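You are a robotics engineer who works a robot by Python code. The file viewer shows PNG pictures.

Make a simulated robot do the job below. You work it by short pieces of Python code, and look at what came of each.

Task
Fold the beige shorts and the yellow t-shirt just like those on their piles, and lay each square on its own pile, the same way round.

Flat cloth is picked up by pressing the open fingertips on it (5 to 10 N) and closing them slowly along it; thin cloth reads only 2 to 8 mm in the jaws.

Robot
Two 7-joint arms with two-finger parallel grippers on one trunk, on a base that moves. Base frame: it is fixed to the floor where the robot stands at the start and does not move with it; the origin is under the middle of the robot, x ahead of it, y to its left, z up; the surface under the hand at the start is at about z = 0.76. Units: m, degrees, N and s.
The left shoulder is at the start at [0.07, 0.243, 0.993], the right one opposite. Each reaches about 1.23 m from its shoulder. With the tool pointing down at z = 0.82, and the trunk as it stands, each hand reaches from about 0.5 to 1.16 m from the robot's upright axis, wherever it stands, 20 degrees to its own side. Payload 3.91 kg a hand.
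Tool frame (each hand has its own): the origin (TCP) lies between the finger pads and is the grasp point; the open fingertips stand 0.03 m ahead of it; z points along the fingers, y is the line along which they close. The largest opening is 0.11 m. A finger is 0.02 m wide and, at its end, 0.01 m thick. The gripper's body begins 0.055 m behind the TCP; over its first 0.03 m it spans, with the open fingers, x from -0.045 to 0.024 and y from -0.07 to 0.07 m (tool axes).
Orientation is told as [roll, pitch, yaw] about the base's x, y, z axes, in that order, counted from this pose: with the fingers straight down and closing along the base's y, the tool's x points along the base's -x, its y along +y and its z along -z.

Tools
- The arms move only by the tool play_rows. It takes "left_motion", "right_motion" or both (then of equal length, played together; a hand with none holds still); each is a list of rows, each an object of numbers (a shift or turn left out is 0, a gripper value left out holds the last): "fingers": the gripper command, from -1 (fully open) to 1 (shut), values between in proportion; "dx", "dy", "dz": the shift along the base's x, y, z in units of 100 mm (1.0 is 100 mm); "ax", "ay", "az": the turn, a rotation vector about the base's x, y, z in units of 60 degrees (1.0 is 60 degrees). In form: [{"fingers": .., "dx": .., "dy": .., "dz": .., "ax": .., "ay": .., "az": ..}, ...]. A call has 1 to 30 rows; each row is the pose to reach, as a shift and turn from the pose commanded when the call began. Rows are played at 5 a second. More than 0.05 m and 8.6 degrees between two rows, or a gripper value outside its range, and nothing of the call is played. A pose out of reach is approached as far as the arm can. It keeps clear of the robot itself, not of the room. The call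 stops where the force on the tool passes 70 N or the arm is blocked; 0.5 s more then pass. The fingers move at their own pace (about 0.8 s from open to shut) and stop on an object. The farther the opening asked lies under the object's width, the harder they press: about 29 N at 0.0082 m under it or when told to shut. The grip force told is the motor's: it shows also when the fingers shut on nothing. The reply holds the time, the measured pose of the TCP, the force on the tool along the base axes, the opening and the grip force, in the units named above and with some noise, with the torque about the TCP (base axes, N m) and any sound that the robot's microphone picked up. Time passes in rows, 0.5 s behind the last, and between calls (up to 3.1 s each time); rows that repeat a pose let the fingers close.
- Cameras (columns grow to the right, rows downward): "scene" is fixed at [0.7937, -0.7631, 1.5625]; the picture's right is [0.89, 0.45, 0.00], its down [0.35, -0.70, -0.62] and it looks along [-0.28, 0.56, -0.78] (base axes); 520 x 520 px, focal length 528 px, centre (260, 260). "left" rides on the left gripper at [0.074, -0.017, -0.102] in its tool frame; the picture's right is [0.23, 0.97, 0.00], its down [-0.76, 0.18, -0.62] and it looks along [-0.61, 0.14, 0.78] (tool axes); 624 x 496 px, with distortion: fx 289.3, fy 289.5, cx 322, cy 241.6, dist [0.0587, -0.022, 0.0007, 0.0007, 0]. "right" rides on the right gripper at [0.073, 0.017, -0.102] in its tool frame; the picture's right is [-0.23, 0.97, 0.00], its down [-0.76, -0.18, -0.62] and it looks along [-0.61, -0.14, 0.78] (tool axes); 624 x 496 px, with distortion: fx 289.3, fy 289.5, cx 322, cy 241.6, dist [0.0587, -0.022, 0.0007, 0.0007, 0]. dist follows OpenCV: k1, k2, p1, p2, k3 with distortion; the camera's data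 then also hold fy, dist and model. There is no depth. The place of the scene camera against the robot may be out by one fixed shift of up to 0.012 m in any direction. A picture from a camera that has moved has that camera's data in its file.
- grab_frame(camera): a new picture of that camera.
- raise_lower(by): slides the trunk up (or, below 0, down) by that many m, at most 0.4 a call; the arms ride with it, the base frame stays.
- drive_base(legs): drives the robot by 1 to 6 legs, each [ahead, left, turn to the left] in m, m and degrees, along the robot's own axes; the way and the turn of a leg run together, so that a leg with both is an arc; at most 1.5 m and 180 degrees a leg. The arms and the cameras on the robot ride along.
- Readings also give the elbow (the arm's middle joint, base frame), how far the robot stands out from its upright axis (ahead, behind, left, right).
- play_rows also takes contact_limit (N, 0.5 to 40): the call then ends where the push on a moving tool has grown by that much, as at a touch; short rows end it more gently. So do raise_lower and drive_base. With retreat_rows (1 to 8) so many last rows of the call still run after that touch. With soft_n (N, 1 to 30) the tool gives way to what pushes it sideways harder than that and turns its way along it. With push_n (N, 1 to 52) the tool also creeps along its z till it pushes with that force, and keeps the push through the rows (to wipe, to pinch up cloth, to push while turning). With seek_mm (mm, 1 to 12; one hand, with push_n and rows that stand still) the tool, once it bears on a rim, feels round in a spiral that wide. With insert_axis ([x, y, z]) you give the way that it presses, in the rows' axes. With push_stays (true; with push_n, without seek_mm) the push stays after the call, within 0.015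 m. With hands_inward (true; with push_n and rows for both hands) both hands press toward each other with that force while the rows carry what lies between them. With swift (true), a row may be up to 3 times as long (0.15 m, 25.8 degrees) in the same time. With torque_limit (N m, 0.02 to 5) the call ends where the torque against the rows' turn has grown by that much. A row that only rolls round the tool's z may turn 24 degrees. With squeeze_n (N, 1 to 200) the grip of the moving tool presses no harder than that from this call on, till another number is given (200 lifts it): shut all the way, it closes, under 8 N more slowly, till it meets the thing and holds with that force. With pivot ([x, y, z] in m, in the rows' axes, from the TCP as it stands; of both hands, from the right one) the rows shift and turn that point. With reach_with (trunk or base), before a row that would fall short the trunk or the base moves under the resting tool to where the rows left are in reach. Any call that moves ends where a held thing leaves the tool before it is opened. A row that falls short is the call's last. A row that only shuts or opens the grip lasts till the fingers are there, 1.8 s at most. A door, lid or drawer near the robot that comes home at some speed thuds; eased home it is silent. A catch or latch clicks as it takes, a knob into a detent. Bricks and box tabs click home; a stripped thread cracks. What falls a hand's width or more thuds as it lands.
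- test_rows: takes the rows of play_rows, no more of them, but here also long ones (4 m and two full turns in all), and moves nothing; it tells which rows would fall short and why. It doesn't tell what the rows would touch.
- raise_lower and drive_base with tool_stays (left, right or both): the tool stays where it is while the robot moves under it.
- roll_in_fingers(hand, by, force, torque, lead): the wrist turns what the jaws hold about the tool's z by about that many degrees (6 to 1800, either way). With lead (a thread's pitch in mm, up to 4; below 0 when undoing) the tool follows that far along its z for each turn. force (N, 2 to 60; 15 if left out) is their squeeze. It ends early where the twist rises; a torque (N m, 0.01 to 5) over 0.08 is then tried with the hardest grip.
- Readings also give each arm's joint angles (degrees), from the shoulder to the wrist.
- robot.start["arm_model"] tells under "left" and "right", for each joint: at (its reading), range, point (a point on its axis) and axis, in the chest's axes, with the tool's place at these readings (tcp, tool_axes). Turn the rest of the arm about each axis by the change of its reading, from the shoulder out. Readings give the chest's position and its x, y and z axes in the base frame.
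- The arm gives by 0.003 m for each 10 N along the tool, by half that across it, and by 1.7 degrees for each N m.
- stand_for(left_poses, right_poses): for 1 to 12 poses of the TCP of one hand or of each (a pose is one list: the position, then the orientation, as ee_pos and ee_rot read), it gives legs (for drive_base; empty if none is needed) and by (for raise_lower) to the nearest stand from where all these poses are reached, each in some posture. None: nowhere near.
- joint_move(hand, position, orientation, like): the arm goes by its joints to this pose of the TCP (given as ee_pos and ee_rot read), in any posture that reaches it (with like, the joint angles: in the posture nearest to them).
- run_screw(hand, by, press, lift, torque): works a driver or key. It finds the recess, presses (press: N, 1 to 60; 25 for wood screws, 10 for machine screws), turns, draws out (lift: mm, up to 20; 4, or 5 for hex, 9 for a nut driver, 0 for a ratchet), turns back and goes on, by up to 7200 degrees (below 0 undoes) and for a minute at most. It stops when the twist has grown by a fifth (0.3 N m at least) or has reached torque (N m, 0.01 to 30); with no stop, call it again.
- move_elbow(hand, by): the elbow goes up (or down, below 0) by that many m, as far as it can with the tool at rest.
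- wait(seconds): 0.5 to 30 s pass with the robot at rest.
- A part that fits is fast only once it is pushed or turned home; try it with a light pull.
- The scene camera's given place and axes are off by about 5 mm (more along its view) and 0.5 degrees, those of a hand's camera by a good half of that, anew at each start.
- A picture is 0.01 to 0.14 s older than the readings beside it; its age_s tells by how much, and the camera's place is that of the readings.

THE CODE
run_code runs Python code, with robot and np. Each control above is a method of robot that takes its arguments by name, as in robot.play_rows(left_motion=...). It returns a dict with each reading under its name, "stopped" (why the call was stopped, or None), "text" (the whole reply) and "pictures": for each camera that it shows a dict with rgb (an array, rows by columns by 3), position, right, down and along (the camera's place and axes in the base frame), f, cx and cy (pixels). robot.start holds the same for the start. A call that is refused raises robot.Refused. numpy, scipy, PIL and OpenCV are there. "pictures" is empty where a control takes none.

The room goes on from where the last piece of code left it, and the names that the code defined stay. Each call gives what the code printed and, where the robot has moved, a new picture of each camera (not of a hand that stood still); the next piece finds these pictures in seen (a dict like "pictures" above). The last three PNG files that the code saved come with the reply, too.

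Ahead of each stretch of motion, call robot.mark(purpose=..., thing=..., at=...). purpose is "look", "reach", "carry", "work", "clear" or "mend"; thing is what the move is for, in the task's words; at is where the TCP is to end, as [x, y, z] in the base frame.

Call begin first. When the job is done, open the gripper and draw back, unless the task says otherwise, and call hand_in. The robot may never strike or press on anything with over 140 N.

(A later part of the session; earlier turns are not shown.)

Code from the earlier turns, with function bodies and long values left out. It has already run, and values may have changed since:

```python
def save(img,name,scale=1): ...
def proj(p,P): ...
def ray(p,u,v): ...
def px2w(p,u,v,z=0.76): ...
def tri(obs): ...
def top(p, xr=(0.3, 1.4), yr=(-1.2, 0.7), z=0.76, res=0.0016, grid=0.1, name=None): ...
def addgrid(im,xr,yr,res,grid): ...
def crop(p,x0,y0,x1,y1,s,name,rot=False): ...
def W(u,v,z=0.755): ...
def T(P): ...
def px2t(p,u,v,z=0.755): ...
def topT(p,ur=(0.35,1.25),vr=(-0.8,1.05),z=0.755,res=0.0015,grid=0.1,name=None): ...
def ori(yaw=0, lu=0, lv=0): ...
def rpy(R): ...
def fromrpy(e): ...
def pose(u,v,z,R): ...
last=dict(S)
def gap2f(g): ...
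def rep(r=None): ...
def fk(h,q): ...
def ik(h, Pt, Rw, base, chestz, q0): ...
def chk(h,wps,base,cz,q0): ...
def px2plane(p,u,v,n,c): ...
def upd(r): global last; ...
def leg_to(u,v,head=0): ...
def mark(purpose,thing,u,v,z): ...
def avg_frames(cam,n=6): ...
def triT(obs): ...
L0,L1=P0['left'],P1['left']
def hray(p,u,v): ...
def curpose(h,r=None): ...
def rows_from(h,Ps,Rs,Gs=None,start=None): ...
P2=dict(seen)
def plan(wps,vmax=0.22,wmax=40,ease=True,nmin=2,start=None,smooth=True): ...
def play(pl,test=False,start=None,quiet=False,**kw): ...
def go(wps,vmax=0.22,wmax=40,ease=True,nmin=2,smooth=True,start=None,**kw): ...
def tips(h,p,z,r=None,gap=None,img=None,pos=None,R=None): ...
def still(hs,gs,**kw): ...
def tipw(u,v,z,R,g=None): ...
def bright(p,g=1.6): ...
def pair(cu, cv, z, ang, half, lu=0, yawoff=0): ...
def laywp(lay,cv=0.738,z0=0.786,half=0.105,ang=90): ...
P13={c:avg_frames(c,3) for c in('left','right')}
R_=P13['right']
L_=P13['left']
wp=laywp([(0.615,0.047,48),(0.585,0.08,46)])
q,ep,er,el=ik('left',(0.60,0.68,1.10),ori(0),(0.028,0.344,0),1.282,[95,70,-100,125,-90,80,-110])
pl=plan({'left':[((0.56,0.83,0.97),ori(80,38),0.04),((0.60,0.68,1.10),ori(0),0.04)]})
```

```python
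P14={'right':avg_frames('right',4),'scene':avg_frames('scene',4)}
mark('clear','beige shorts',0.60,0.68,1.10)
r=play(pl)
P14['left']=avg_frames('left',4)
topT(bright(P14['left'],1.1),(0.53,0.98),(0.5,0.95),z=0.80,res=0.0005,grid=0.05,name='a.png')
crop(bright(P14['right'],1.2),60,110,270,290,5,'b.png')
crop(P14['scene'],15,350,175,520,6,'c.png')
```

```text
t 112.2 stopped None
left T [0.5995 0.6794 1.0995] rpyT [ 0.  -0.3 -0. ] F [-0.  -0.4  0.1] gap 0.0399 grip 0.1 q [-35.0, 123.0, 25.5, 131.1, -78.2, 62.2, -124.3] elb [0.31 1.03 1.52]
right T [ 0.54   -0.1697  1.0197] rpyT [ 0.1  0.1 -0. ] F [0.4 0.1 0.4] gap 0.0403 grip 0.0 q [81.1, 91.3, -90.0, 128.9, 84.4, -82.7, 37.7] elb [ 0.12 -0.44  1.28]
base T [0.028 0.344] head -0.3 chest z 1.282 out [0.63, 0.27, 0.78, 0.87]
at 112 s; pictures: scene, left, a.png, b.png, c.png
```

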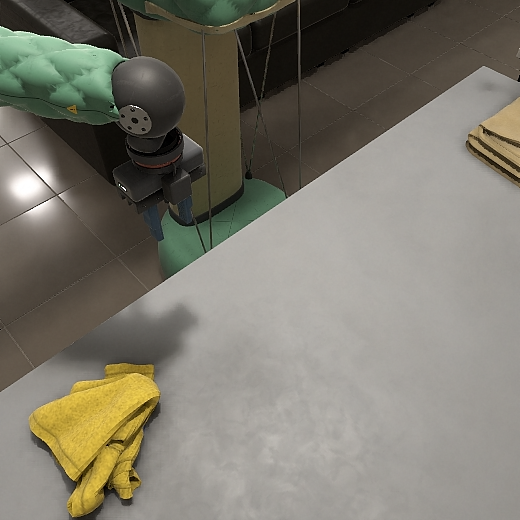

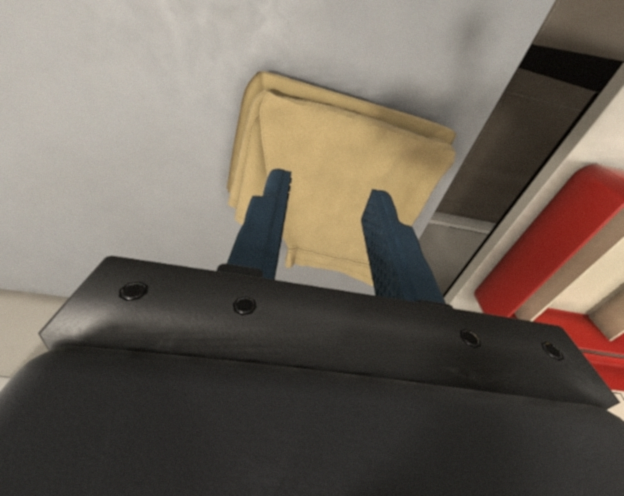

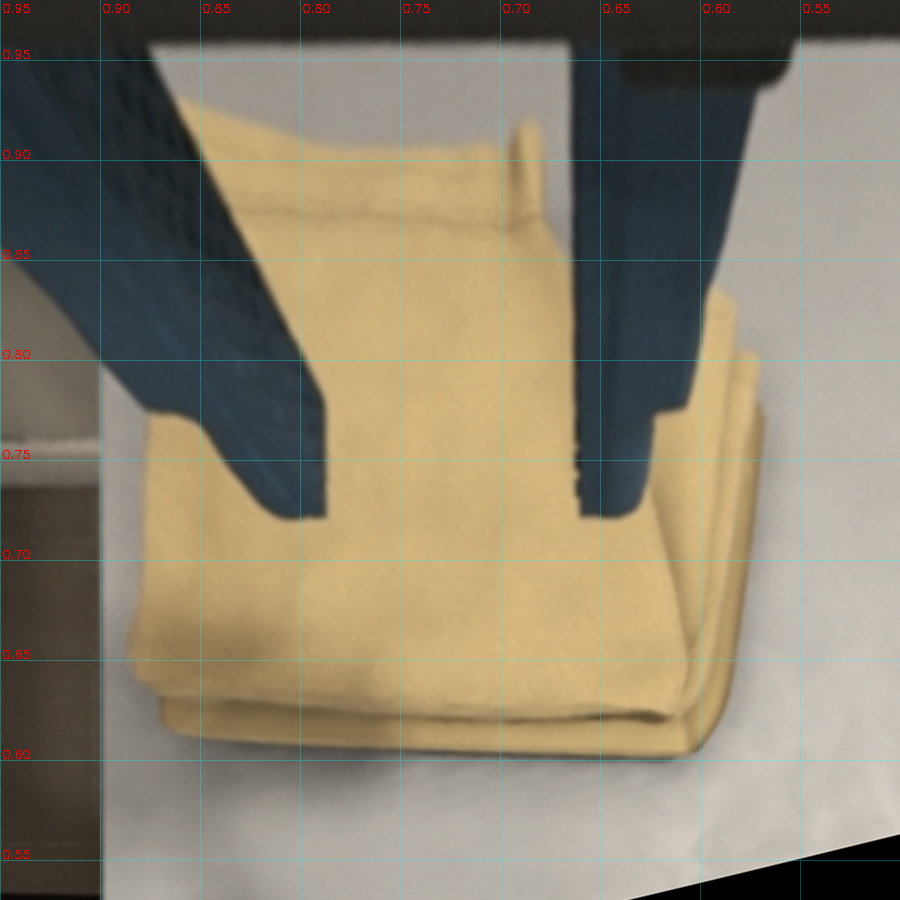

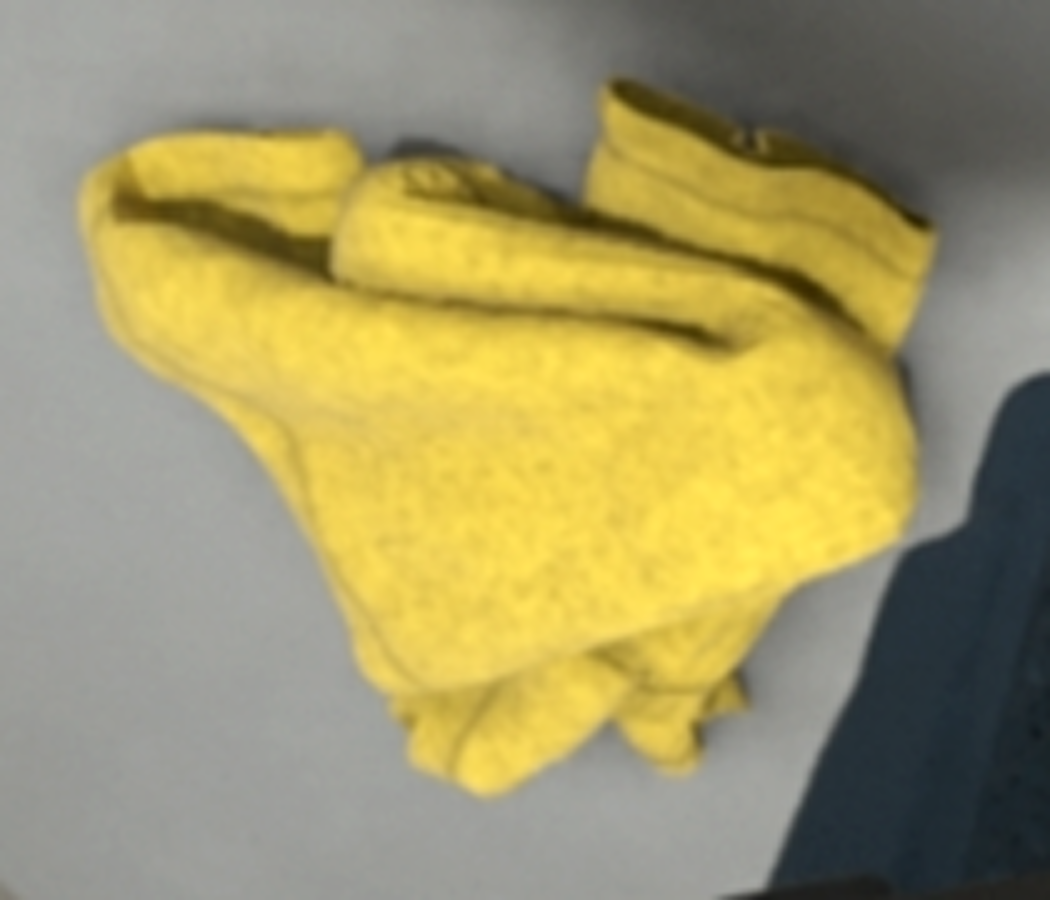

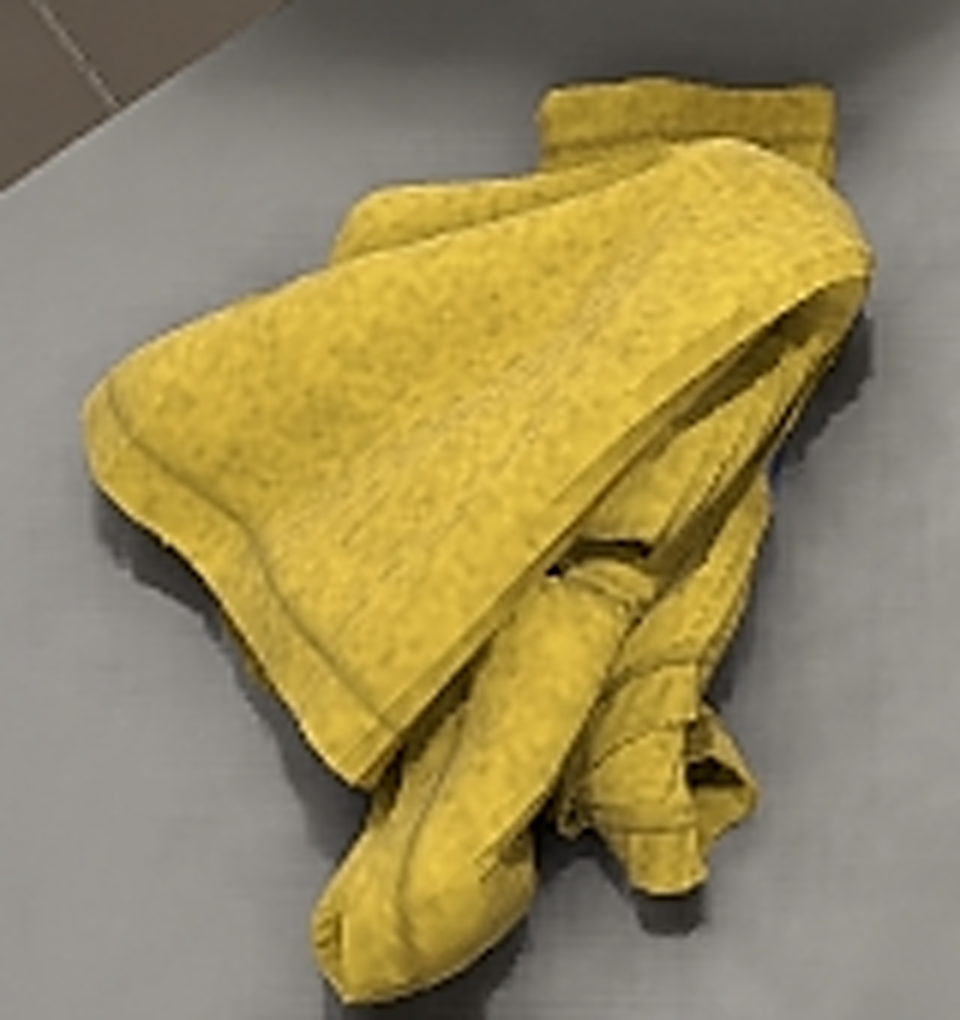

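```python
S_=P14['scene'];R_=P14['right']
for n,a,b in[('corner1',(74.2,480.8),(139,248.4)),('stitch at corner',(80,471),(145,247)),('hem fold',(29.2,420),(77,150)),('side fold',(160.3,393.7),(242,214)),('cuff a',(105.5,365.5),(182,126)),('cuff b',(153.5,364.7),(247,156)),('roll tip',(73,517),(157,269)),('collar',(126,499),(196,264)),('stitch mid',(56,438),(119,198))]:
    print(n,triT([(S_,*a),(R_,*b)]))
topT(S_,(0.48,0.78),(-0.55,-0.25),z=0.785,res=0.0003,grid=0.05,name='a.png')
topT(bright(R_,1.1),(0.48,0.78),(-0.55,-0.25),z=0.785,res=0.0003,grid=0.05,name='b.png')
topT(bright(P2['right'],1.4),(0.48,0.78),(-0.55,-0.25),z=0.785,res=0.0003,grid=0.05,name='c.png')
```

```text
corner1 (array([ 0.6738, -0.4747,  0.7912]), [[0.6, 0.0], [-0.7, -0.1]])
stitch at corner (array([ 0.6702, -0.4611,  0.7959]), [[1.1, 0.1], [-1.2, -0.2]])
hem fold (array([ 0.5341, -0.48  ,  0.7626]), [[1.2, 0.3], [-2.0, -0.5]])
side fold (array([ 0.6508, -0.3078,  0.7913]), [[1.5, -0.2], [-1.8, -0.4]])
cuff a (array([ 0.535 , -0.3407,  0.7629]), [[1.6, 0.1], [-2.5, -0.8]])
cuff b (array([ 0.5868, -0.2806,  0.7612]), [[1.4, -0.1], [-1.9, -0.5]])
roll tip (array([ 0.7187, -0.4921,  0.7836]), [[9.1, -0.2], [-8.7, -0.6]])
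collar (array([ 0.7374, -0.432 ,  0.7681]), [[3.2, -0.3], [-2.9, -0.4]])
stitch mid (array([ 0.5976, -0.4618,  0.7787]), [[2.3, 0.3], [-3.1, -0.6]])
at 112 s; pictures: a.png, b.png, c.png
```

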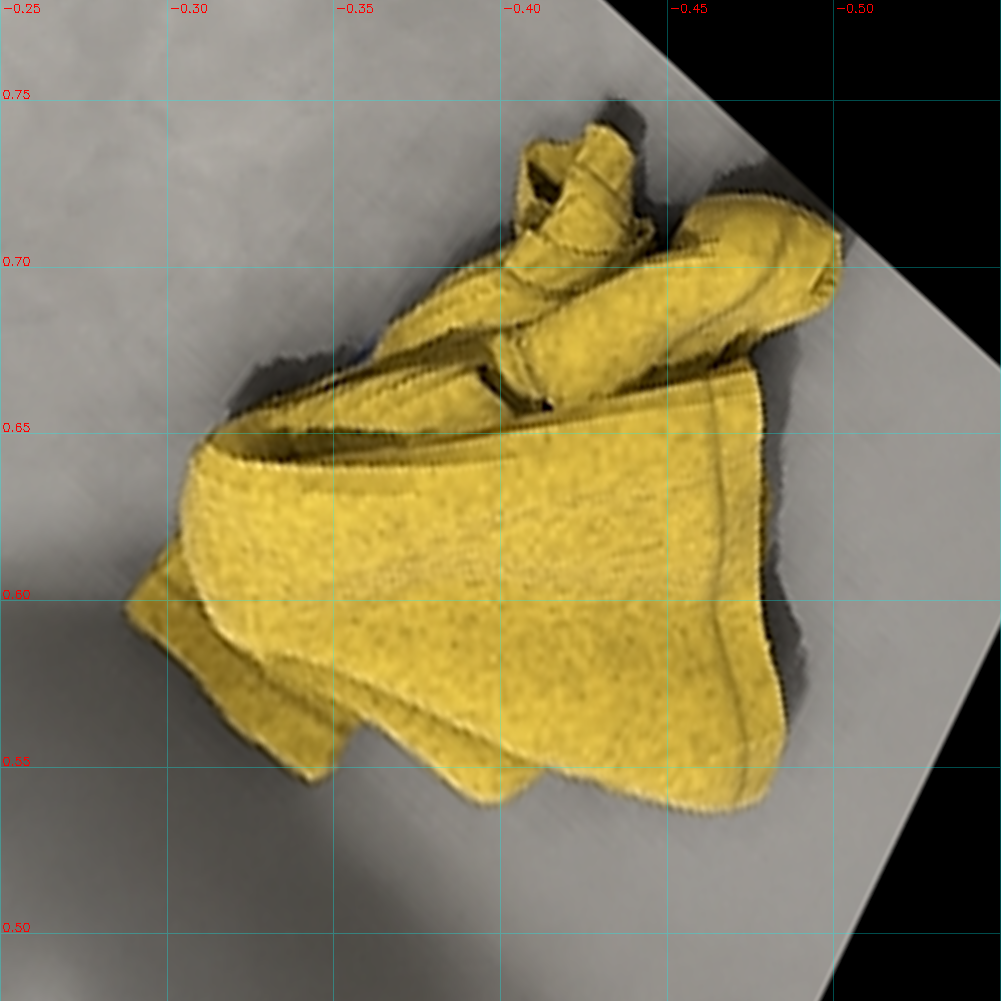

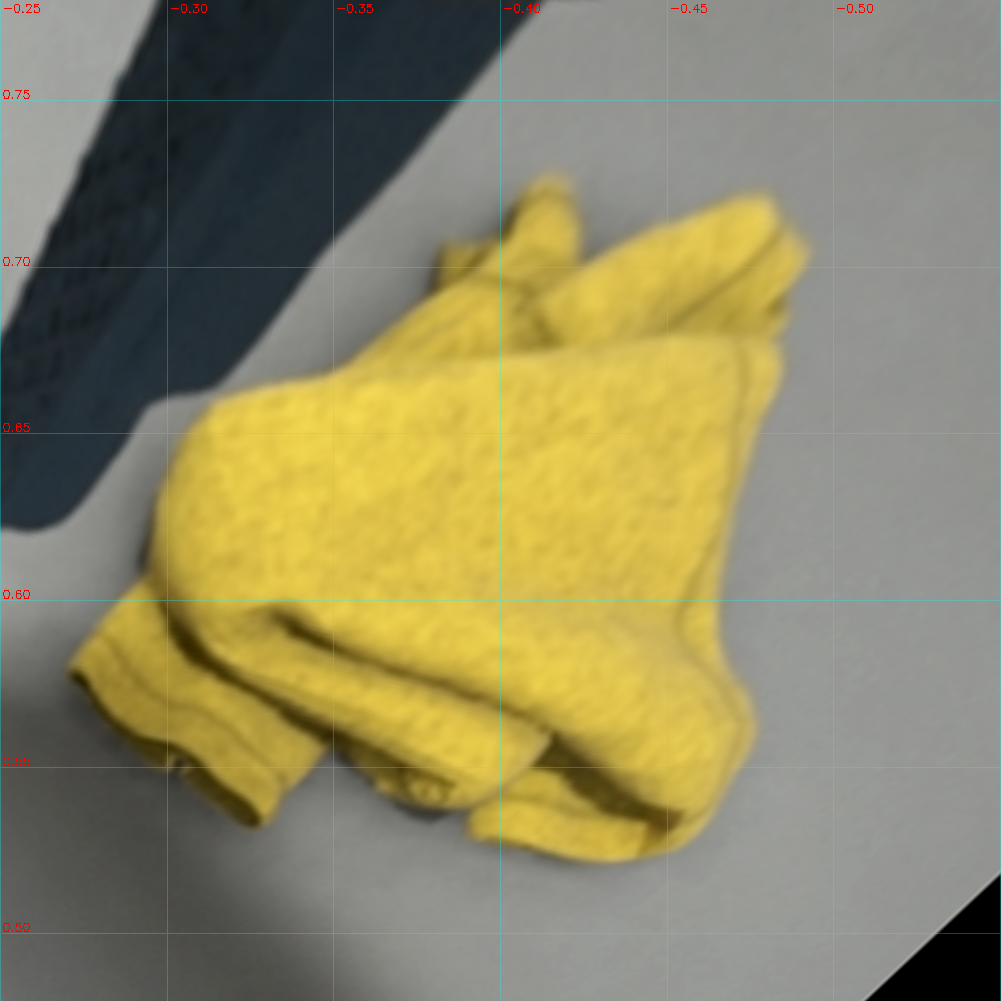

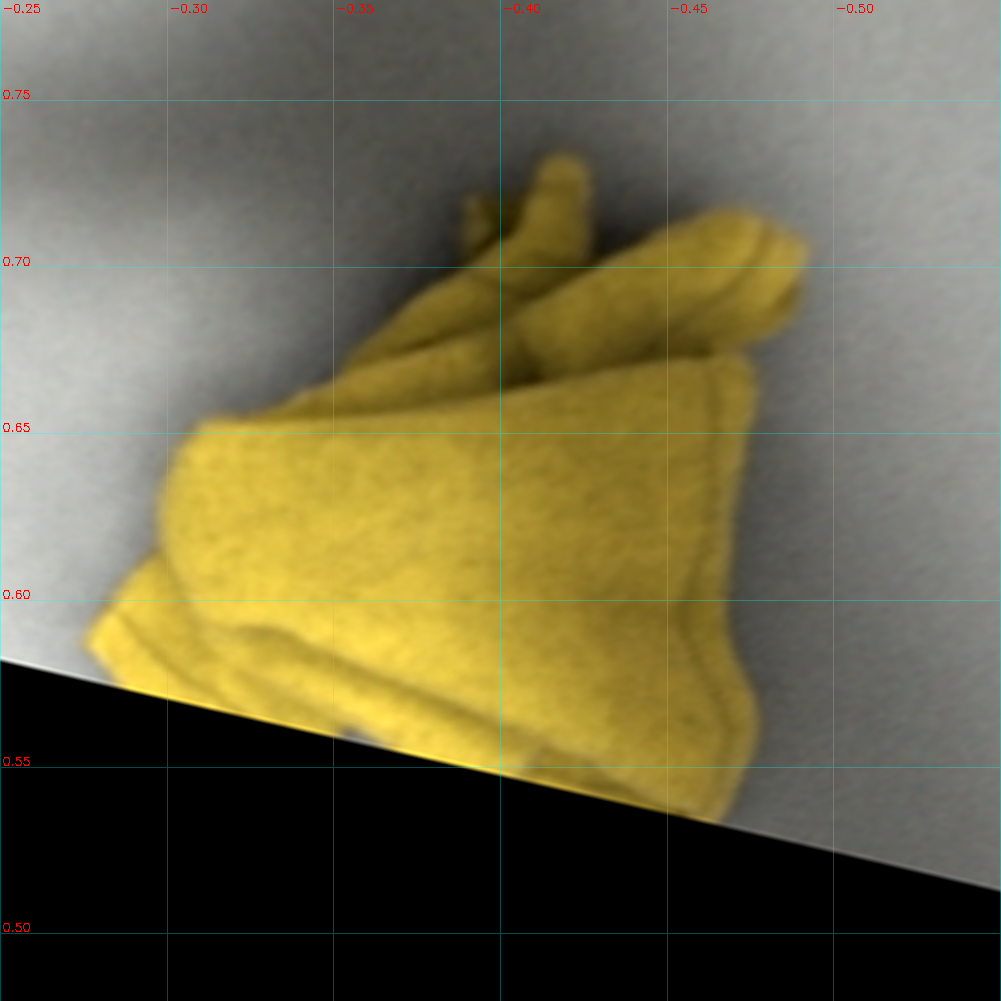

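```python
mark('reach','yellow t-shirt',0.648,-0.464,0.85)
r=go({'right':[((0.61,-0.40,0.95),ori(65),0.036),((0.648,-0.464,0.85),ori(90),0.036)]})
P15={'right':avg_frames('right',4)}
crop(bright(P15['right'],1.4),150,60,500,300,3.2,'a.png')
```

```text
13 rows: every row is in reach
t 115.5 stopped None
left T [0.5996 0.6789 1.0999] rpyT [ 0.1 -0.2 -0. ] F [ 0.1  0.1 -0.1] gap 0.0399 grip 0.0 q [-34.9, 123.0, 25.5, 131.1, -78.1, 62.3, -124.4] elb [0.31 1.03 1.52]
right T [ 0.6476 -0.464   0.8493] rpyT [-0.2  0.1 90. ] F [ 0.1 -0.1  0.2] gap 0.0371 grip 0.0 q [76.4, 83.6, -101.1, 85.1, 90.3, -64.8, -88.7] elb [ 0.19 -0.43  1.25]
base T [0.028 0.344] head -0.3 chest z 1.2822 out [0.68, 0.27, 0.78, 0.9]
at 115 s; pictures: scene, right, a.png
```

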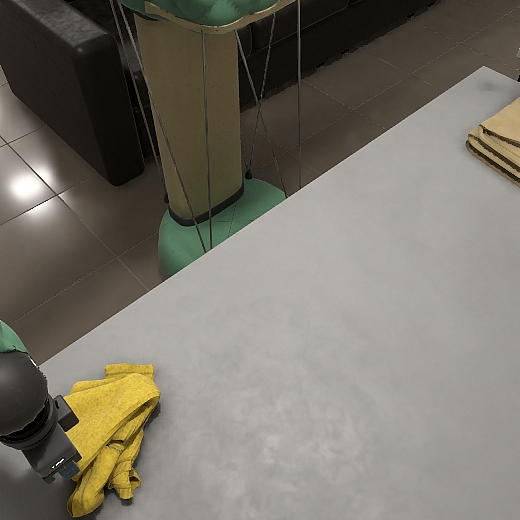

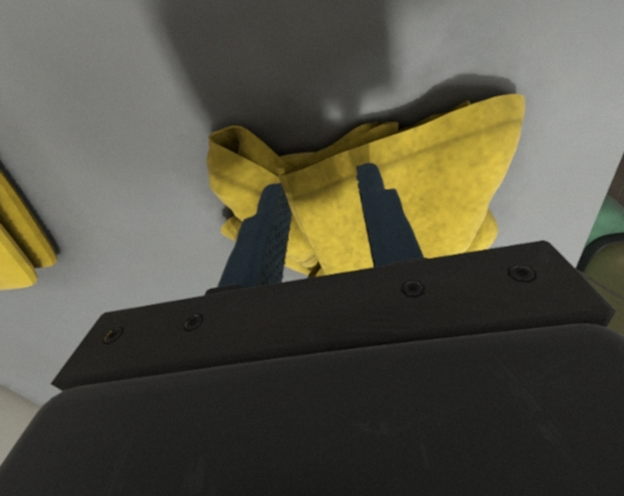

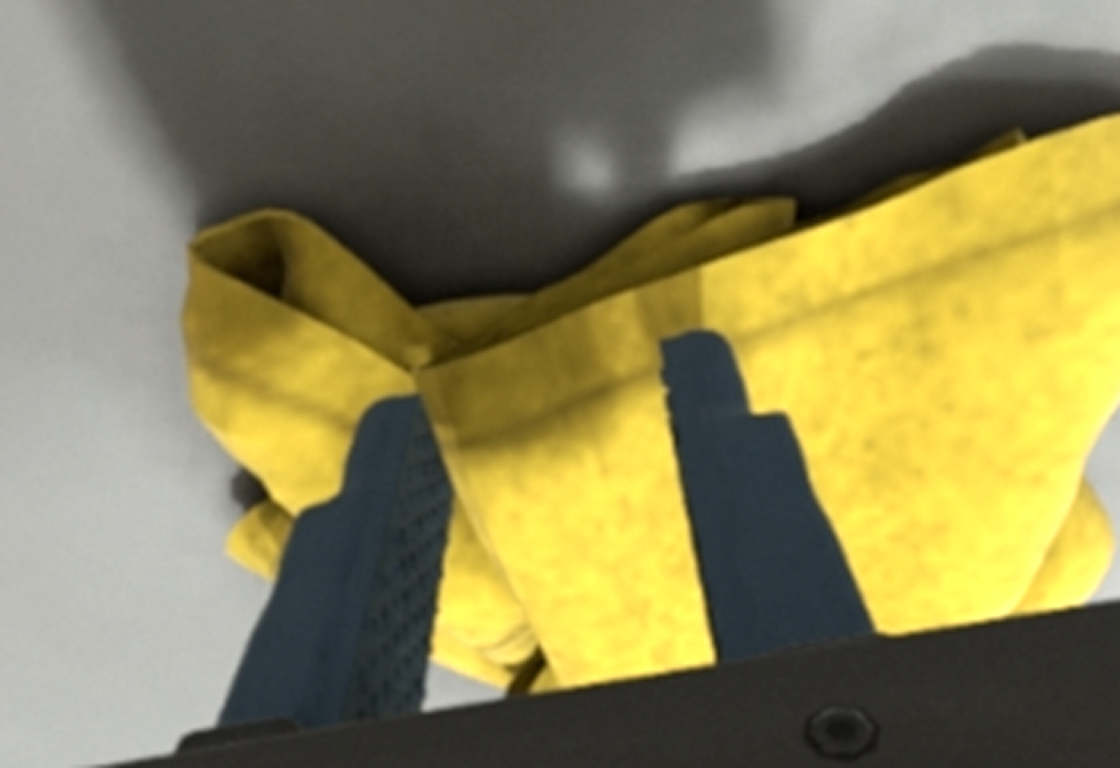

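```python
Q=P15['right']
print('corner',triT([(Q,279.8,175.5),(P14['scene'],74.2,480.8),(P14['right'],139,248.4)]),triT([(Q,279.8,175.5),(P14['scene'],74.2,480.8)]))
print('stitch@seam',triT([(Q,290,200),(P14['scene'],80,471)]))
# hem edge: intersect right-camera rays with the scene's silhouette line
e0=ray(P14['scene'],74.2,480.8); e1=ray(P14['scene'],50,446); nrm=np.cross(e0[1],e1[1])
for a,b in[(300,169),(330,158),(369,143),(420,124)]:
    print('hem',np.round(T(px2plane(Q,a,b,nrm,nrm@e0[0])),4))
for a,b in[(283,155),(315,152),(365,123),(398,122),(236,125),(281,168)]:
    print('under',[np.round(px2t(Q,a,b,z),3) for z in(0.763,0.775)])
```

```text
corner (array([ 0.673, -0.472,  0.794]), [[-3.0, -4.6], [1.4, -2.4], [-0.3, 0.4]]) (array([ 0.6733, -0.4725,  0.7959]), [[-4.2, -3.9], [0.8, -2.4]])
stitch@seam (array([ 0.6704, -0.4596,  0.8036]), [[-4.1, -3.4], [0.6, -2.3]])
hem [ 0.6575 -0.4748  0.8049]
hem [ 0.6407 -0.4752  0.8   ]
hem [ 0.6187 -0.4758  0.793 ]
hem [ 0.5896 -0.4764  0.7847]
under [array([ 0.674, -0.469,  0.763]), array([ 0.671, -0.473,  0.775])]
under [array([ 0.652, -0.466,  0.763]), array([ 0.651, -0.471,  0.775])]
under [array([ 0.617, -0.477,  0.763]), array([ 0.618, -0.481,  0.775])]
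under [array([ 0.597, -0.473,  0.763]), array([ 0.6  , -0.477,  0.775])]
under [array([ 0.696, -0.494,  0.763]), array([ 0.692, -0.497,  0.775])]
under [array([ 0.678, -0.461,  0.763]), array([ 0.675, -0.465,  0.775])]
at 115 s; pictures: none, as the robot has not moved
```

```python
for a,b in[(100,5),(125,42),(112,2),(138,37)]:
    print([np.round(px2t(P14['right'],a,b,z),3) for z in(0.0,0.08)])
wp={'right':[tipw(0.65,-0.475,0.835,ori(60,0,12),0.034),tipw(0.655,-0.49,0.825,ori(15,0,40),0.032),tipw(0.655,-0.490,0.803,ori(0,0,50),0.032)]}
pl=plan(wp); play(pl,test=True)
q=last['right_joint angles']
chk('right',[(w[0],w[1]) for w in wp['right']],(0.028,0.344,0),1.282,q)
```

```text
[array([ 0.324, -0.786,  0.   ]), array([ 0.334, -0.741,  0.08 ])]
[array([ 0.418, -0.772,  0.   ]), array([ 0.422, -0.728,  0.08 ])]
[array([ 0.326, -0.747,  0.   ]), array([ 0.336, -0.705,  0.08 ])]
[array([ 0.416, -0.725,  0.   ]), array([ 0.419, -0.684,  0.08 ])]
15 rows: every row is in reach
   right [ 0.65 -0.48  0.86] [  75   83 -100   76  107  -68  -72] err 0.0 0.0 [ 0.2  -0.43  1.25]
   right [ 0.66 -0.51  0.85] [ 67  75 -98  53 140 -84 -51] err 0.0 0.0 [ 0.26 -0.41  1.21]
   right [ 0.66 -0.51  0.82] [ 62  69 -98  40 151 -93 -43] err 0.0 0.0 [ 0.3  -0.39  1.17]
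at 115 s; pictures: scene
```

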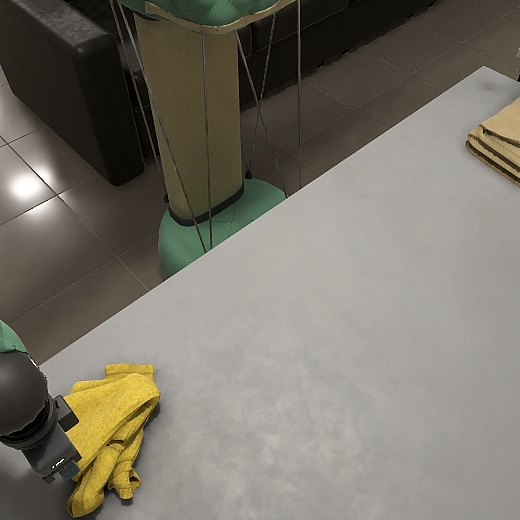

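```python
mark('reach','yellow t-shirt',0.655,-0.512,0.823)
wp={'right':[tipw(0.65,-0.475,0.835,ori(60,0,12),0.034),tipw(0.655,-0.488,0.825,ori(15,0,38),0.032),tipw(0.655,-0.489,0.803,ori(0,0,47),0.032)]}
r=go(wp)
P16={c:avg_frames(c,3) for c in('right','scene')}
crop(bright(P16['right'],1.4),150,60,500,300,3.2,'a.png')
```

```text
15 rows: every row is in reach
t 118.9 stopped None
left T [0.5996 0.6787 1.1   ] rpyT [ 0.1 -0.2 -0.1] F [-0.  -0.2  0.1] gap 0.0399 grip 0.1 q [-34.8, 122.9, 25.4, 131.2, -78.2, 62.3, -124.4] elb [0.31 1.03 1.52]
right T [ 0.6557 -0.511   0.8236] rpyT [47.3 -0.1  0.1] F [ 0.2 -0.2  0. ] gap 0.0311 grip 0.0 q [66.1, 71.4, -100.8, 46.7, 148.7, -88.7, -40.7] elb [ 0.28 -0.4   1.19]
base T [0.028 0.344] head -0.3 chest z 1.2823 out [0.69, 0.27, 0.78, 1.06]
at 119 s; pictures: scene, right, a.png
```

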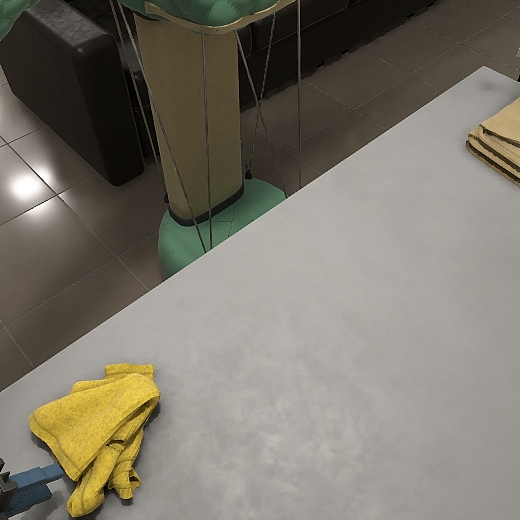

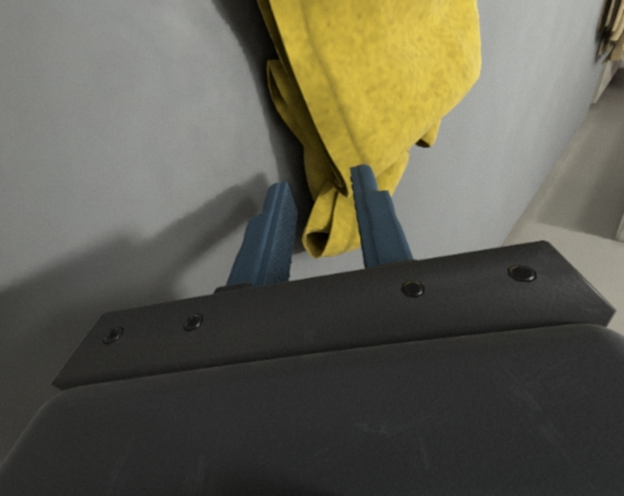

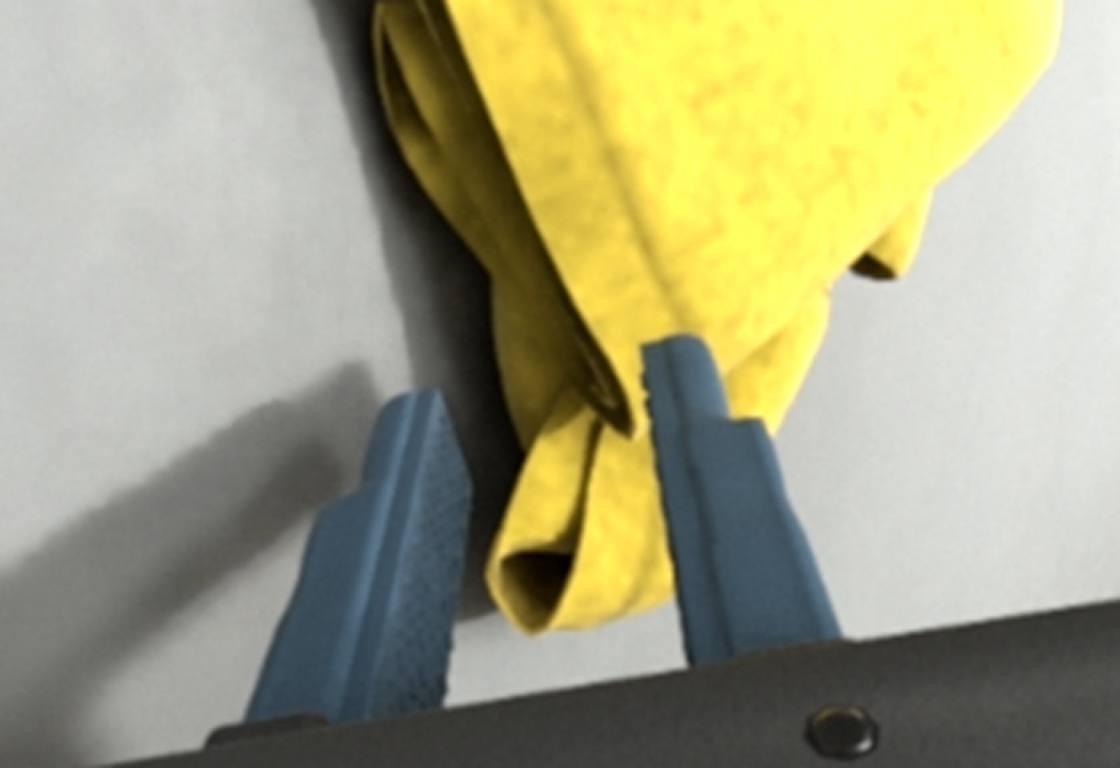

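```python
Q2=P16['right']
print(triT([(Q,279.8,175.5),(Q2,347.5,196)]))
e0=ray(Q,279.8,175.5); e1=ray(Q,369,143); nrm=np.cross(e0[1],e1[1])
for a,b in[(344,180),(336,165),(326,148),(310,115)]:
    print('hem',np.round(T(px2plane(Q2,a,b,nrm,nrm@e0[0])),4))
e0=ray(Q,283,155); e1=ray(Q,315,152); nrm=np.cross(e0[1],e1[1])
for a,b in[(304,148),(305,175)]:
    print('under',np.round(T(px2plane(Q2,a,b,nrm,nrm@e0[0])),4))
```

```text
(array([ 0.6684, -0.4709,  0.8024]), [[3.5, 2.0], [-1.4, 3.7]])
hem [ 0.6497 -0.479   0.8118]
hem [ 0.6424 -0.4784  0.8077]
hem [ 0.6348 -0.4771  0.802 ]
hem [ 0.6193 -0.4767  0.7957]
under [ 0.6403 -0.4701  0.7766]
under [ 0.6584 -0.47    0.7704]
at 119 s; pictures: none, as the robot has not moved
```

```python
mark('reach','yellow t-shirt',0.654,-0.478,0.823)
r=go({'right':[tipw(0.654,-0.475,0.809,ori(0,0,47)),tipw(0.654,-0.456,0.803,ori(0,0,47))]},vmax=0.05,quiet=True)
Pa=avg_frames('right',2)
r=still(['right'],[0.0],squeeze_n=12); rep()
Pb=avg_frames('right',2)
save(np.hstack([Pa['rgb'][60:300,200:460],Pb['rgb'][60:300,200:460]]),'a.png',2.3)
```

```text
6 rows: every row is in reach
t 122.2 stopped None
left T [0.5999 0.6787 1.0999] rpyT [ 0.1 -0.2 -0.1] F [-0.2 -0.2  0.1] gap 0.0399 grip 0.1 q [-34.9, 122.9, 25.4, 131.1, -78.2, 62.3, -124.4] elb [0.31 1.03 1.52]
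right T [ 0.6537 -0.478   0.8236] rpyT [46.9  0.3 -0.3] F [0.2 0.2 0.2] gap 0.0032 grip 15.7 q [66.2, 74.1, -99.7, 54.9, 147.2, -84.1, -36.7] elb [ 0.26 -0.41  1.2 ]
base T [0.028 0.344] head -0.3 chest z 1.2823 out [0.69, 0.27, 0.78, 1.03]
at 122 s; pictures: scene, right, a.png
```

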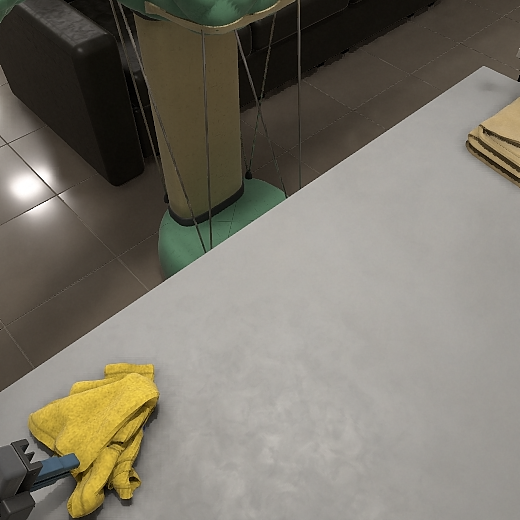

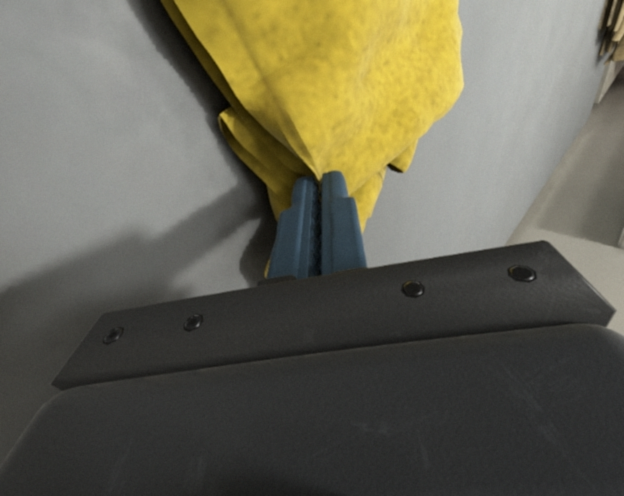

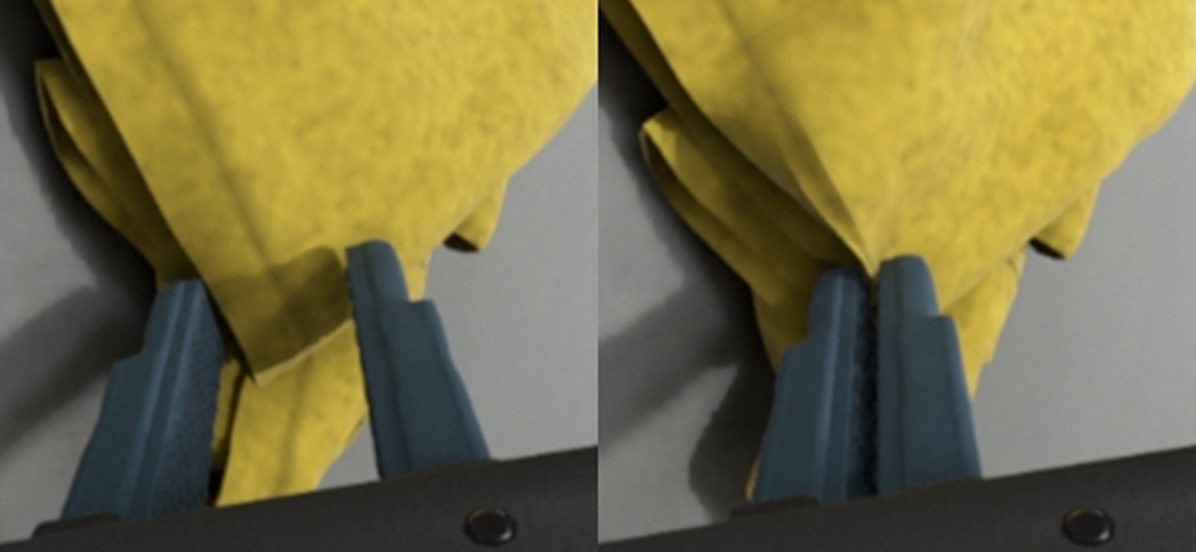

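```python
mark('work','yellow t-shirt',0.75,-0.06,1.31)
r=go({'right':[tipw(0.66,-0.445,0.87,ori(0,0,40)),tipw(0.68,-0.33,1.08,ori(0,0,15)),tipw(0.75,-0.06,1.28,ori(0))]},vmax=0.2)
```

```text
19 rows: every row is in reach
t 127.1 stopped None
left T [0.6001 0.6799 1.0993] rpyT [ 0.1 -0.2 -0. ] F [ 0.2 -0.  -0.2] gap 0.0399 grip 0.1 q [-34.9, 122.9, 25.6, 131.3, -78.3, 62.4, -124.1] elb [0.31 1.03 1.52]
right T [ 0.7507 -0.0603  1.3098] rpyT [0.1 0.1 0.1] F [ 0.2 -0.2 -0.3] gap 0.0028 grip 11.8 q [105.5, 62.2, -85.4, 104.2, 101.7, -105.6, 43.4] elb [ 0.37 -0.36  1.36]
base T [0.028 0.344] head -0.3 chest z 1.2825 out [0.79, 0.27, 0.79, 0.79]
at 127 s; pictures: scene, right
```

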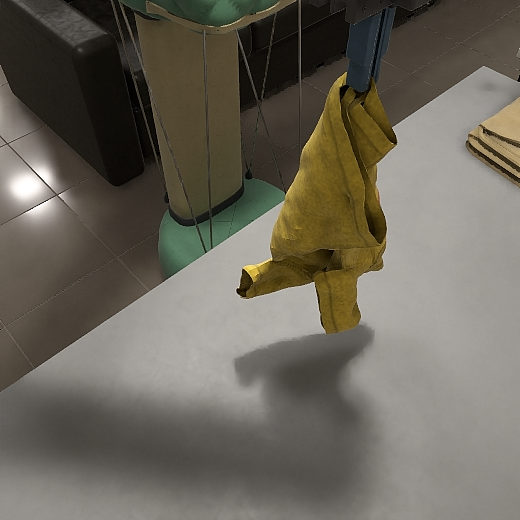

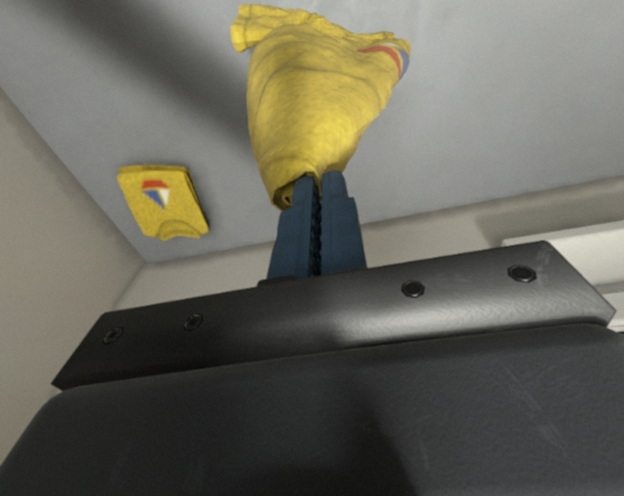

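```python
P17={c:avg_frames(c,4) for c in('right','scene')}
crop(bright(P17['scene'],1.45),220,40,420,350,3.8,'a.png')
crop(bright(P17['right'],1.1),210,0,430,230,4.5,'b.png')
```

```text
at 131 s; pictures: a.png, b.png
```

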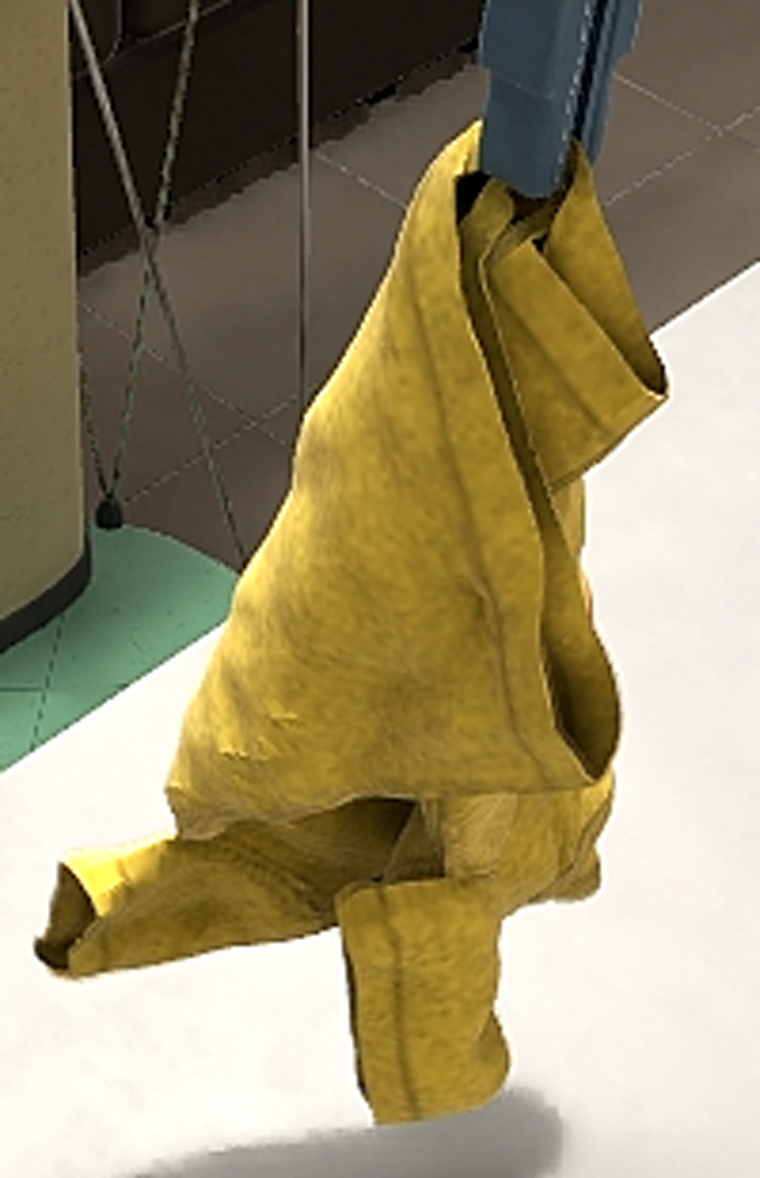

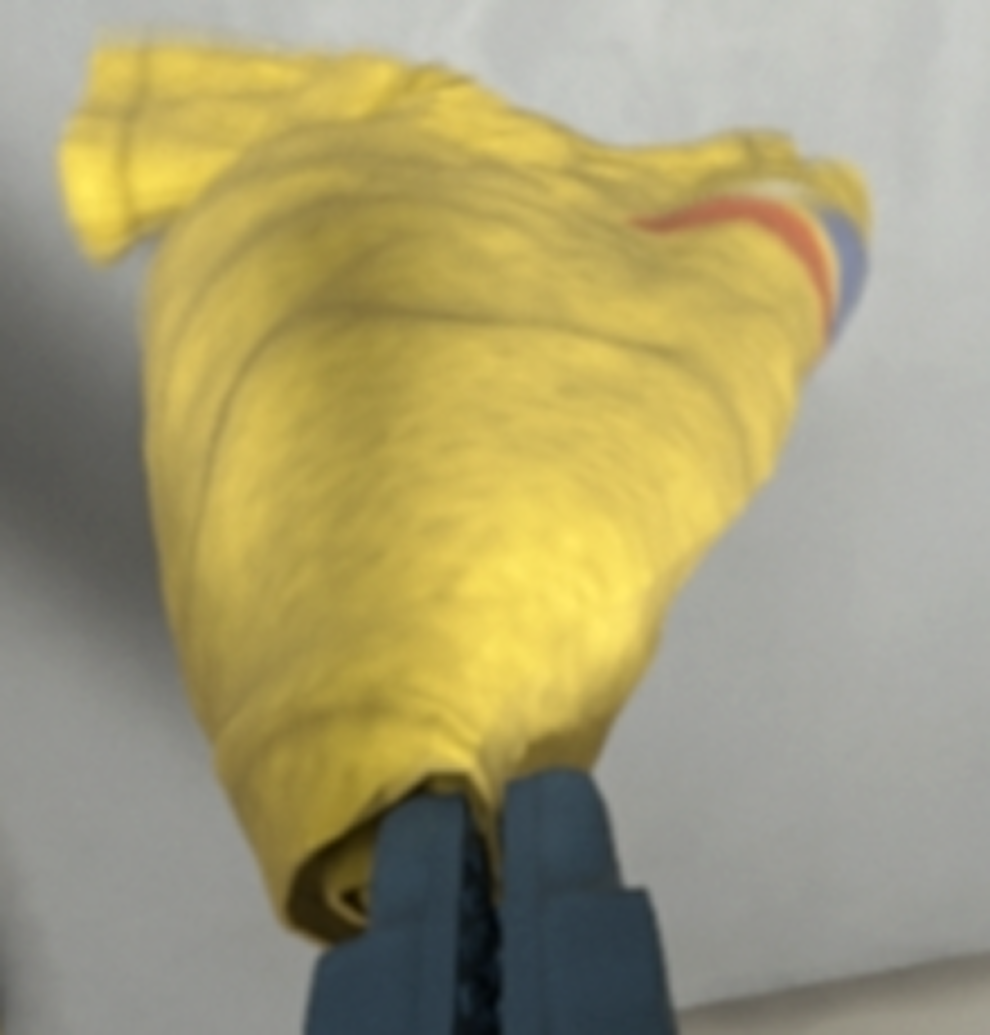

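```python
B=(0.028,0.344,0)
wl=[tipw(0.687,0.25,1.09,ori(90,0,-80)),tipw(0.687,0.125,1.07,ori(90,0,-80)),tipw(0.687,0.2,1.2,ori(90,0,-40)),tipw(0.66,0.2,1.28,ori(120,0,0)),tipw(0.66,0.1,1.25,ori(180)),tipw(0.65,-0.15,1.2,ori(180)),tipw(0.65,0.1,1.0,ori(180,0,-20)),tipw(0.65,0.32,0.78,ori(180,0,-50))]
for q0 in([95,45,-95,115,-90,20,-20],[70,45,-60,115,-20,30,-60],[95,45,-95,115,60,-30,100]):
    print(q0); chk('left',[(w[0],w[1]) for w in wl],B,1.282,q0)
```

```text
[95, 45, -95, 115, -90, 20, -20]
   left [0.69 0.28 1.1 ] [ 60  41 -72 116 -60  27 -51] err 0.0 0.0 [0.48 0.92 1.08]
   left [0.69 0.15 1.08] [ 66  30 -82 110 -69  18 -42] err 0.0 0.0 [0.55 0.82 1.09]
   left [0.69 0.22 1.22] [ 99  30 -92 112 -74  50 -11] err 0.0 0.0 [0.58 0.83 1.36]
   left [0.66 0.2  1.31] [ 121   14 -101  102  -61   82   22] err 0.0 0.0 [0.56 0.69 1.55]
   left [0.66 0.1  1.28] [ 127    1 -111   94  -52   72   79] err 0.0 0.0 [0.54 0.57 1.6 ]
   left [ 0.65 -0.15  1.23] [103 -20 -90  67 -76  89  87] err 16.8 2.0 [0.58 0.37 1.4 ]
   left [0.65 0.11 1.03] [ 87  13 -96 105 -95  65  93] err 0.0 0.0 [0.64 0.67 1.26]
   left [0.65 0.34 0.8 ] [ 60  43 -95 109 -90  30  51] err 0.0 0.0 [0.47 0.93 1.07]
[70, 45, -60, 115, -20, 30, -60]
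   left [0.69 0.28 1.1 ] [ 71  43 -85 116 -42  20 -65] err 0.0 0.0 [0.5  0.93 1.15]
   left [0.69 0.15 1.08] [ 75  30 -93 110 -44  10 -62] err 0.0 0.0 [0.57 0.83 1.16]
   left [0.69 0.22 1.22] [ 121   25 -117  112  -50   32  -26] err 0.0 0.0 [0.54 0.79 1.53]
   left [0.66 0.2  1.31] [ 142    5 -125  102  -38   64    6] err 0.0 0.0 [0.45 0.61 1.7 ]
   left [0.66 0.1  1.28] [ 148  -12 -135   94  -17   57   55] err 0.0 0.0 [0.4  0.45 1.71]
   left [ 0.65 -0.15  1.23] [103 -20 -90  67 -76  89  87] err 16.8 2.0 [0.58 0.37 1.4 ]
   left [0.65 0.11 1.03] [ 87  13 -96 105 -95  65  93] err 0.0 0.0 [0.64 0.67 1.26]
   left [0.65 0.34 0.8 ] [ 60  43 -95 109 -90  30  51] err 0.0 0.0 [0.47 0.93 1.07]
[95, 45, -95, 115, 60, -30, 100]
   left [0.69 0.28 1.1 ] [ 61  42 -74 116 122 -26 127] err 0.0 0.0 [0.48 0.92 1.09]
   left [0.69 0.15 1.08] [ 68  30 -84 110 114 -16 136] err 0.0 0.0 [0.56 0.82 1.11]
   left [0.69 0.22 1.22] [102  30 -95 112 108 -48 168] err 0.0 0.0 [0.58 0.83 1.38]
   left [0.66 0.2  1.31] [ 152   -4 -138  102  161  -56  169] err 3.4 1.5 [0.38 0.53 1.75]
   left [0.66 0.1  1.28] [ 144   -8 -142   89  161  -60  169] err 122.1 57.3 [0.44 0.49 1.7 ]
   left [ 0.65 -0.15  1.23] [ 123  -20 -128   63  161  -60  169] err 129.8 66.6 [0.53 0.38 1.54]
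   left [0.65 0.11 1.03] [ 106   14 -131  108  161   -5  169] err 89.0 43.7 [0.62 0.7  1.41]
   left [0.65 0.34 0.8 ] [  84   36 -129  109  161   -6  169] err 10.7 5.2 [0.55 0.88 1.22]
at 131 s; pictures: none, as the robot has not moved
```

```python
mark('work','yellow t-shirt',0.70,0.03,1.31)
r=go({'right':[tipw(0.70,0.03,1.28,ori(90))]},wmax=35)
w=tipw(0.69,0.25,1.12,ori(90,0,-70))
q,ep,er,el=ik('left',w[0],w[1],B,1.282,[75,40,-85,115,-70,30,-40]); print(np.round(q),ep,el)
mark('reach','yellow t-shirt',*w[0])
ps=pose(*w[0],w[1])
try:
    r=upd(robot.joint_move(hand='left',position=ps[:3],orientation=ps[3:],like=[float(x) for x in q])); rep()
except robot.Refused as e: print('refused',e)
```

```text
15 rows: every row is in reach
t 134.6 stopped None
left T [0.5998 0.68   1.0995] rpyT [ 0.1 -0.2 -0. ] F [ 0.1 -0.1  0. ] gap 0.0399 grip 0.1 q [-35.0, 122.9, 25.6, 131.3, -78.3, 62.4, -124.1] elb [0.31 1.03 1.52]
right T [0.6993 0.0298 1.3106] rpyT [-0.2 -0.1 90.2] F [ 0.1 -0.5 -0.5] gap 0.0028 grip 10.5 q [102.5, 59.2, -79.8, 113.4, 104.1, -105.9, -33.8] elb [ 0.39 -0.35  1.36]
base T [0.028 0.344] head -0.3 chest z 1.2831 out [0.73, 0.27, 0.79, 0.78]
[ 75.  42. -82. 117. -66.  28. -37.] 5.28188500107382e-05 [0.51309823 0.92461029 1.17730059]
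t 143.1 stopped None
left T [0.6898 0.2784 1.1301] rpyT [-0.6 69.9 89.3] F [2.  1.4 0. ] gap 0.0399 grip 0.1 q [73.9, 43.4, -80.3, 118.4, -68.6, 28.7, -35.4] elb [0.51 0.93 1.17]
right T [0.6994 0.0288 1.31  ] rpyT [-0.1 -0.1 90.1] F [ 0.2 -0.2 -0.3] gap 0.0028 grip 10.8 q [102.6, 59.2, -79.8, 113.5, 104.3, -106.1, -33.6] elb [ 0.39 -0.35  1.36]
base T [0.028 0.344] head -0.3 chest z 1.2824 out [0.73, 0.27, 0.67, 0.78]
at 143 s; pictures: scene, right, left
```

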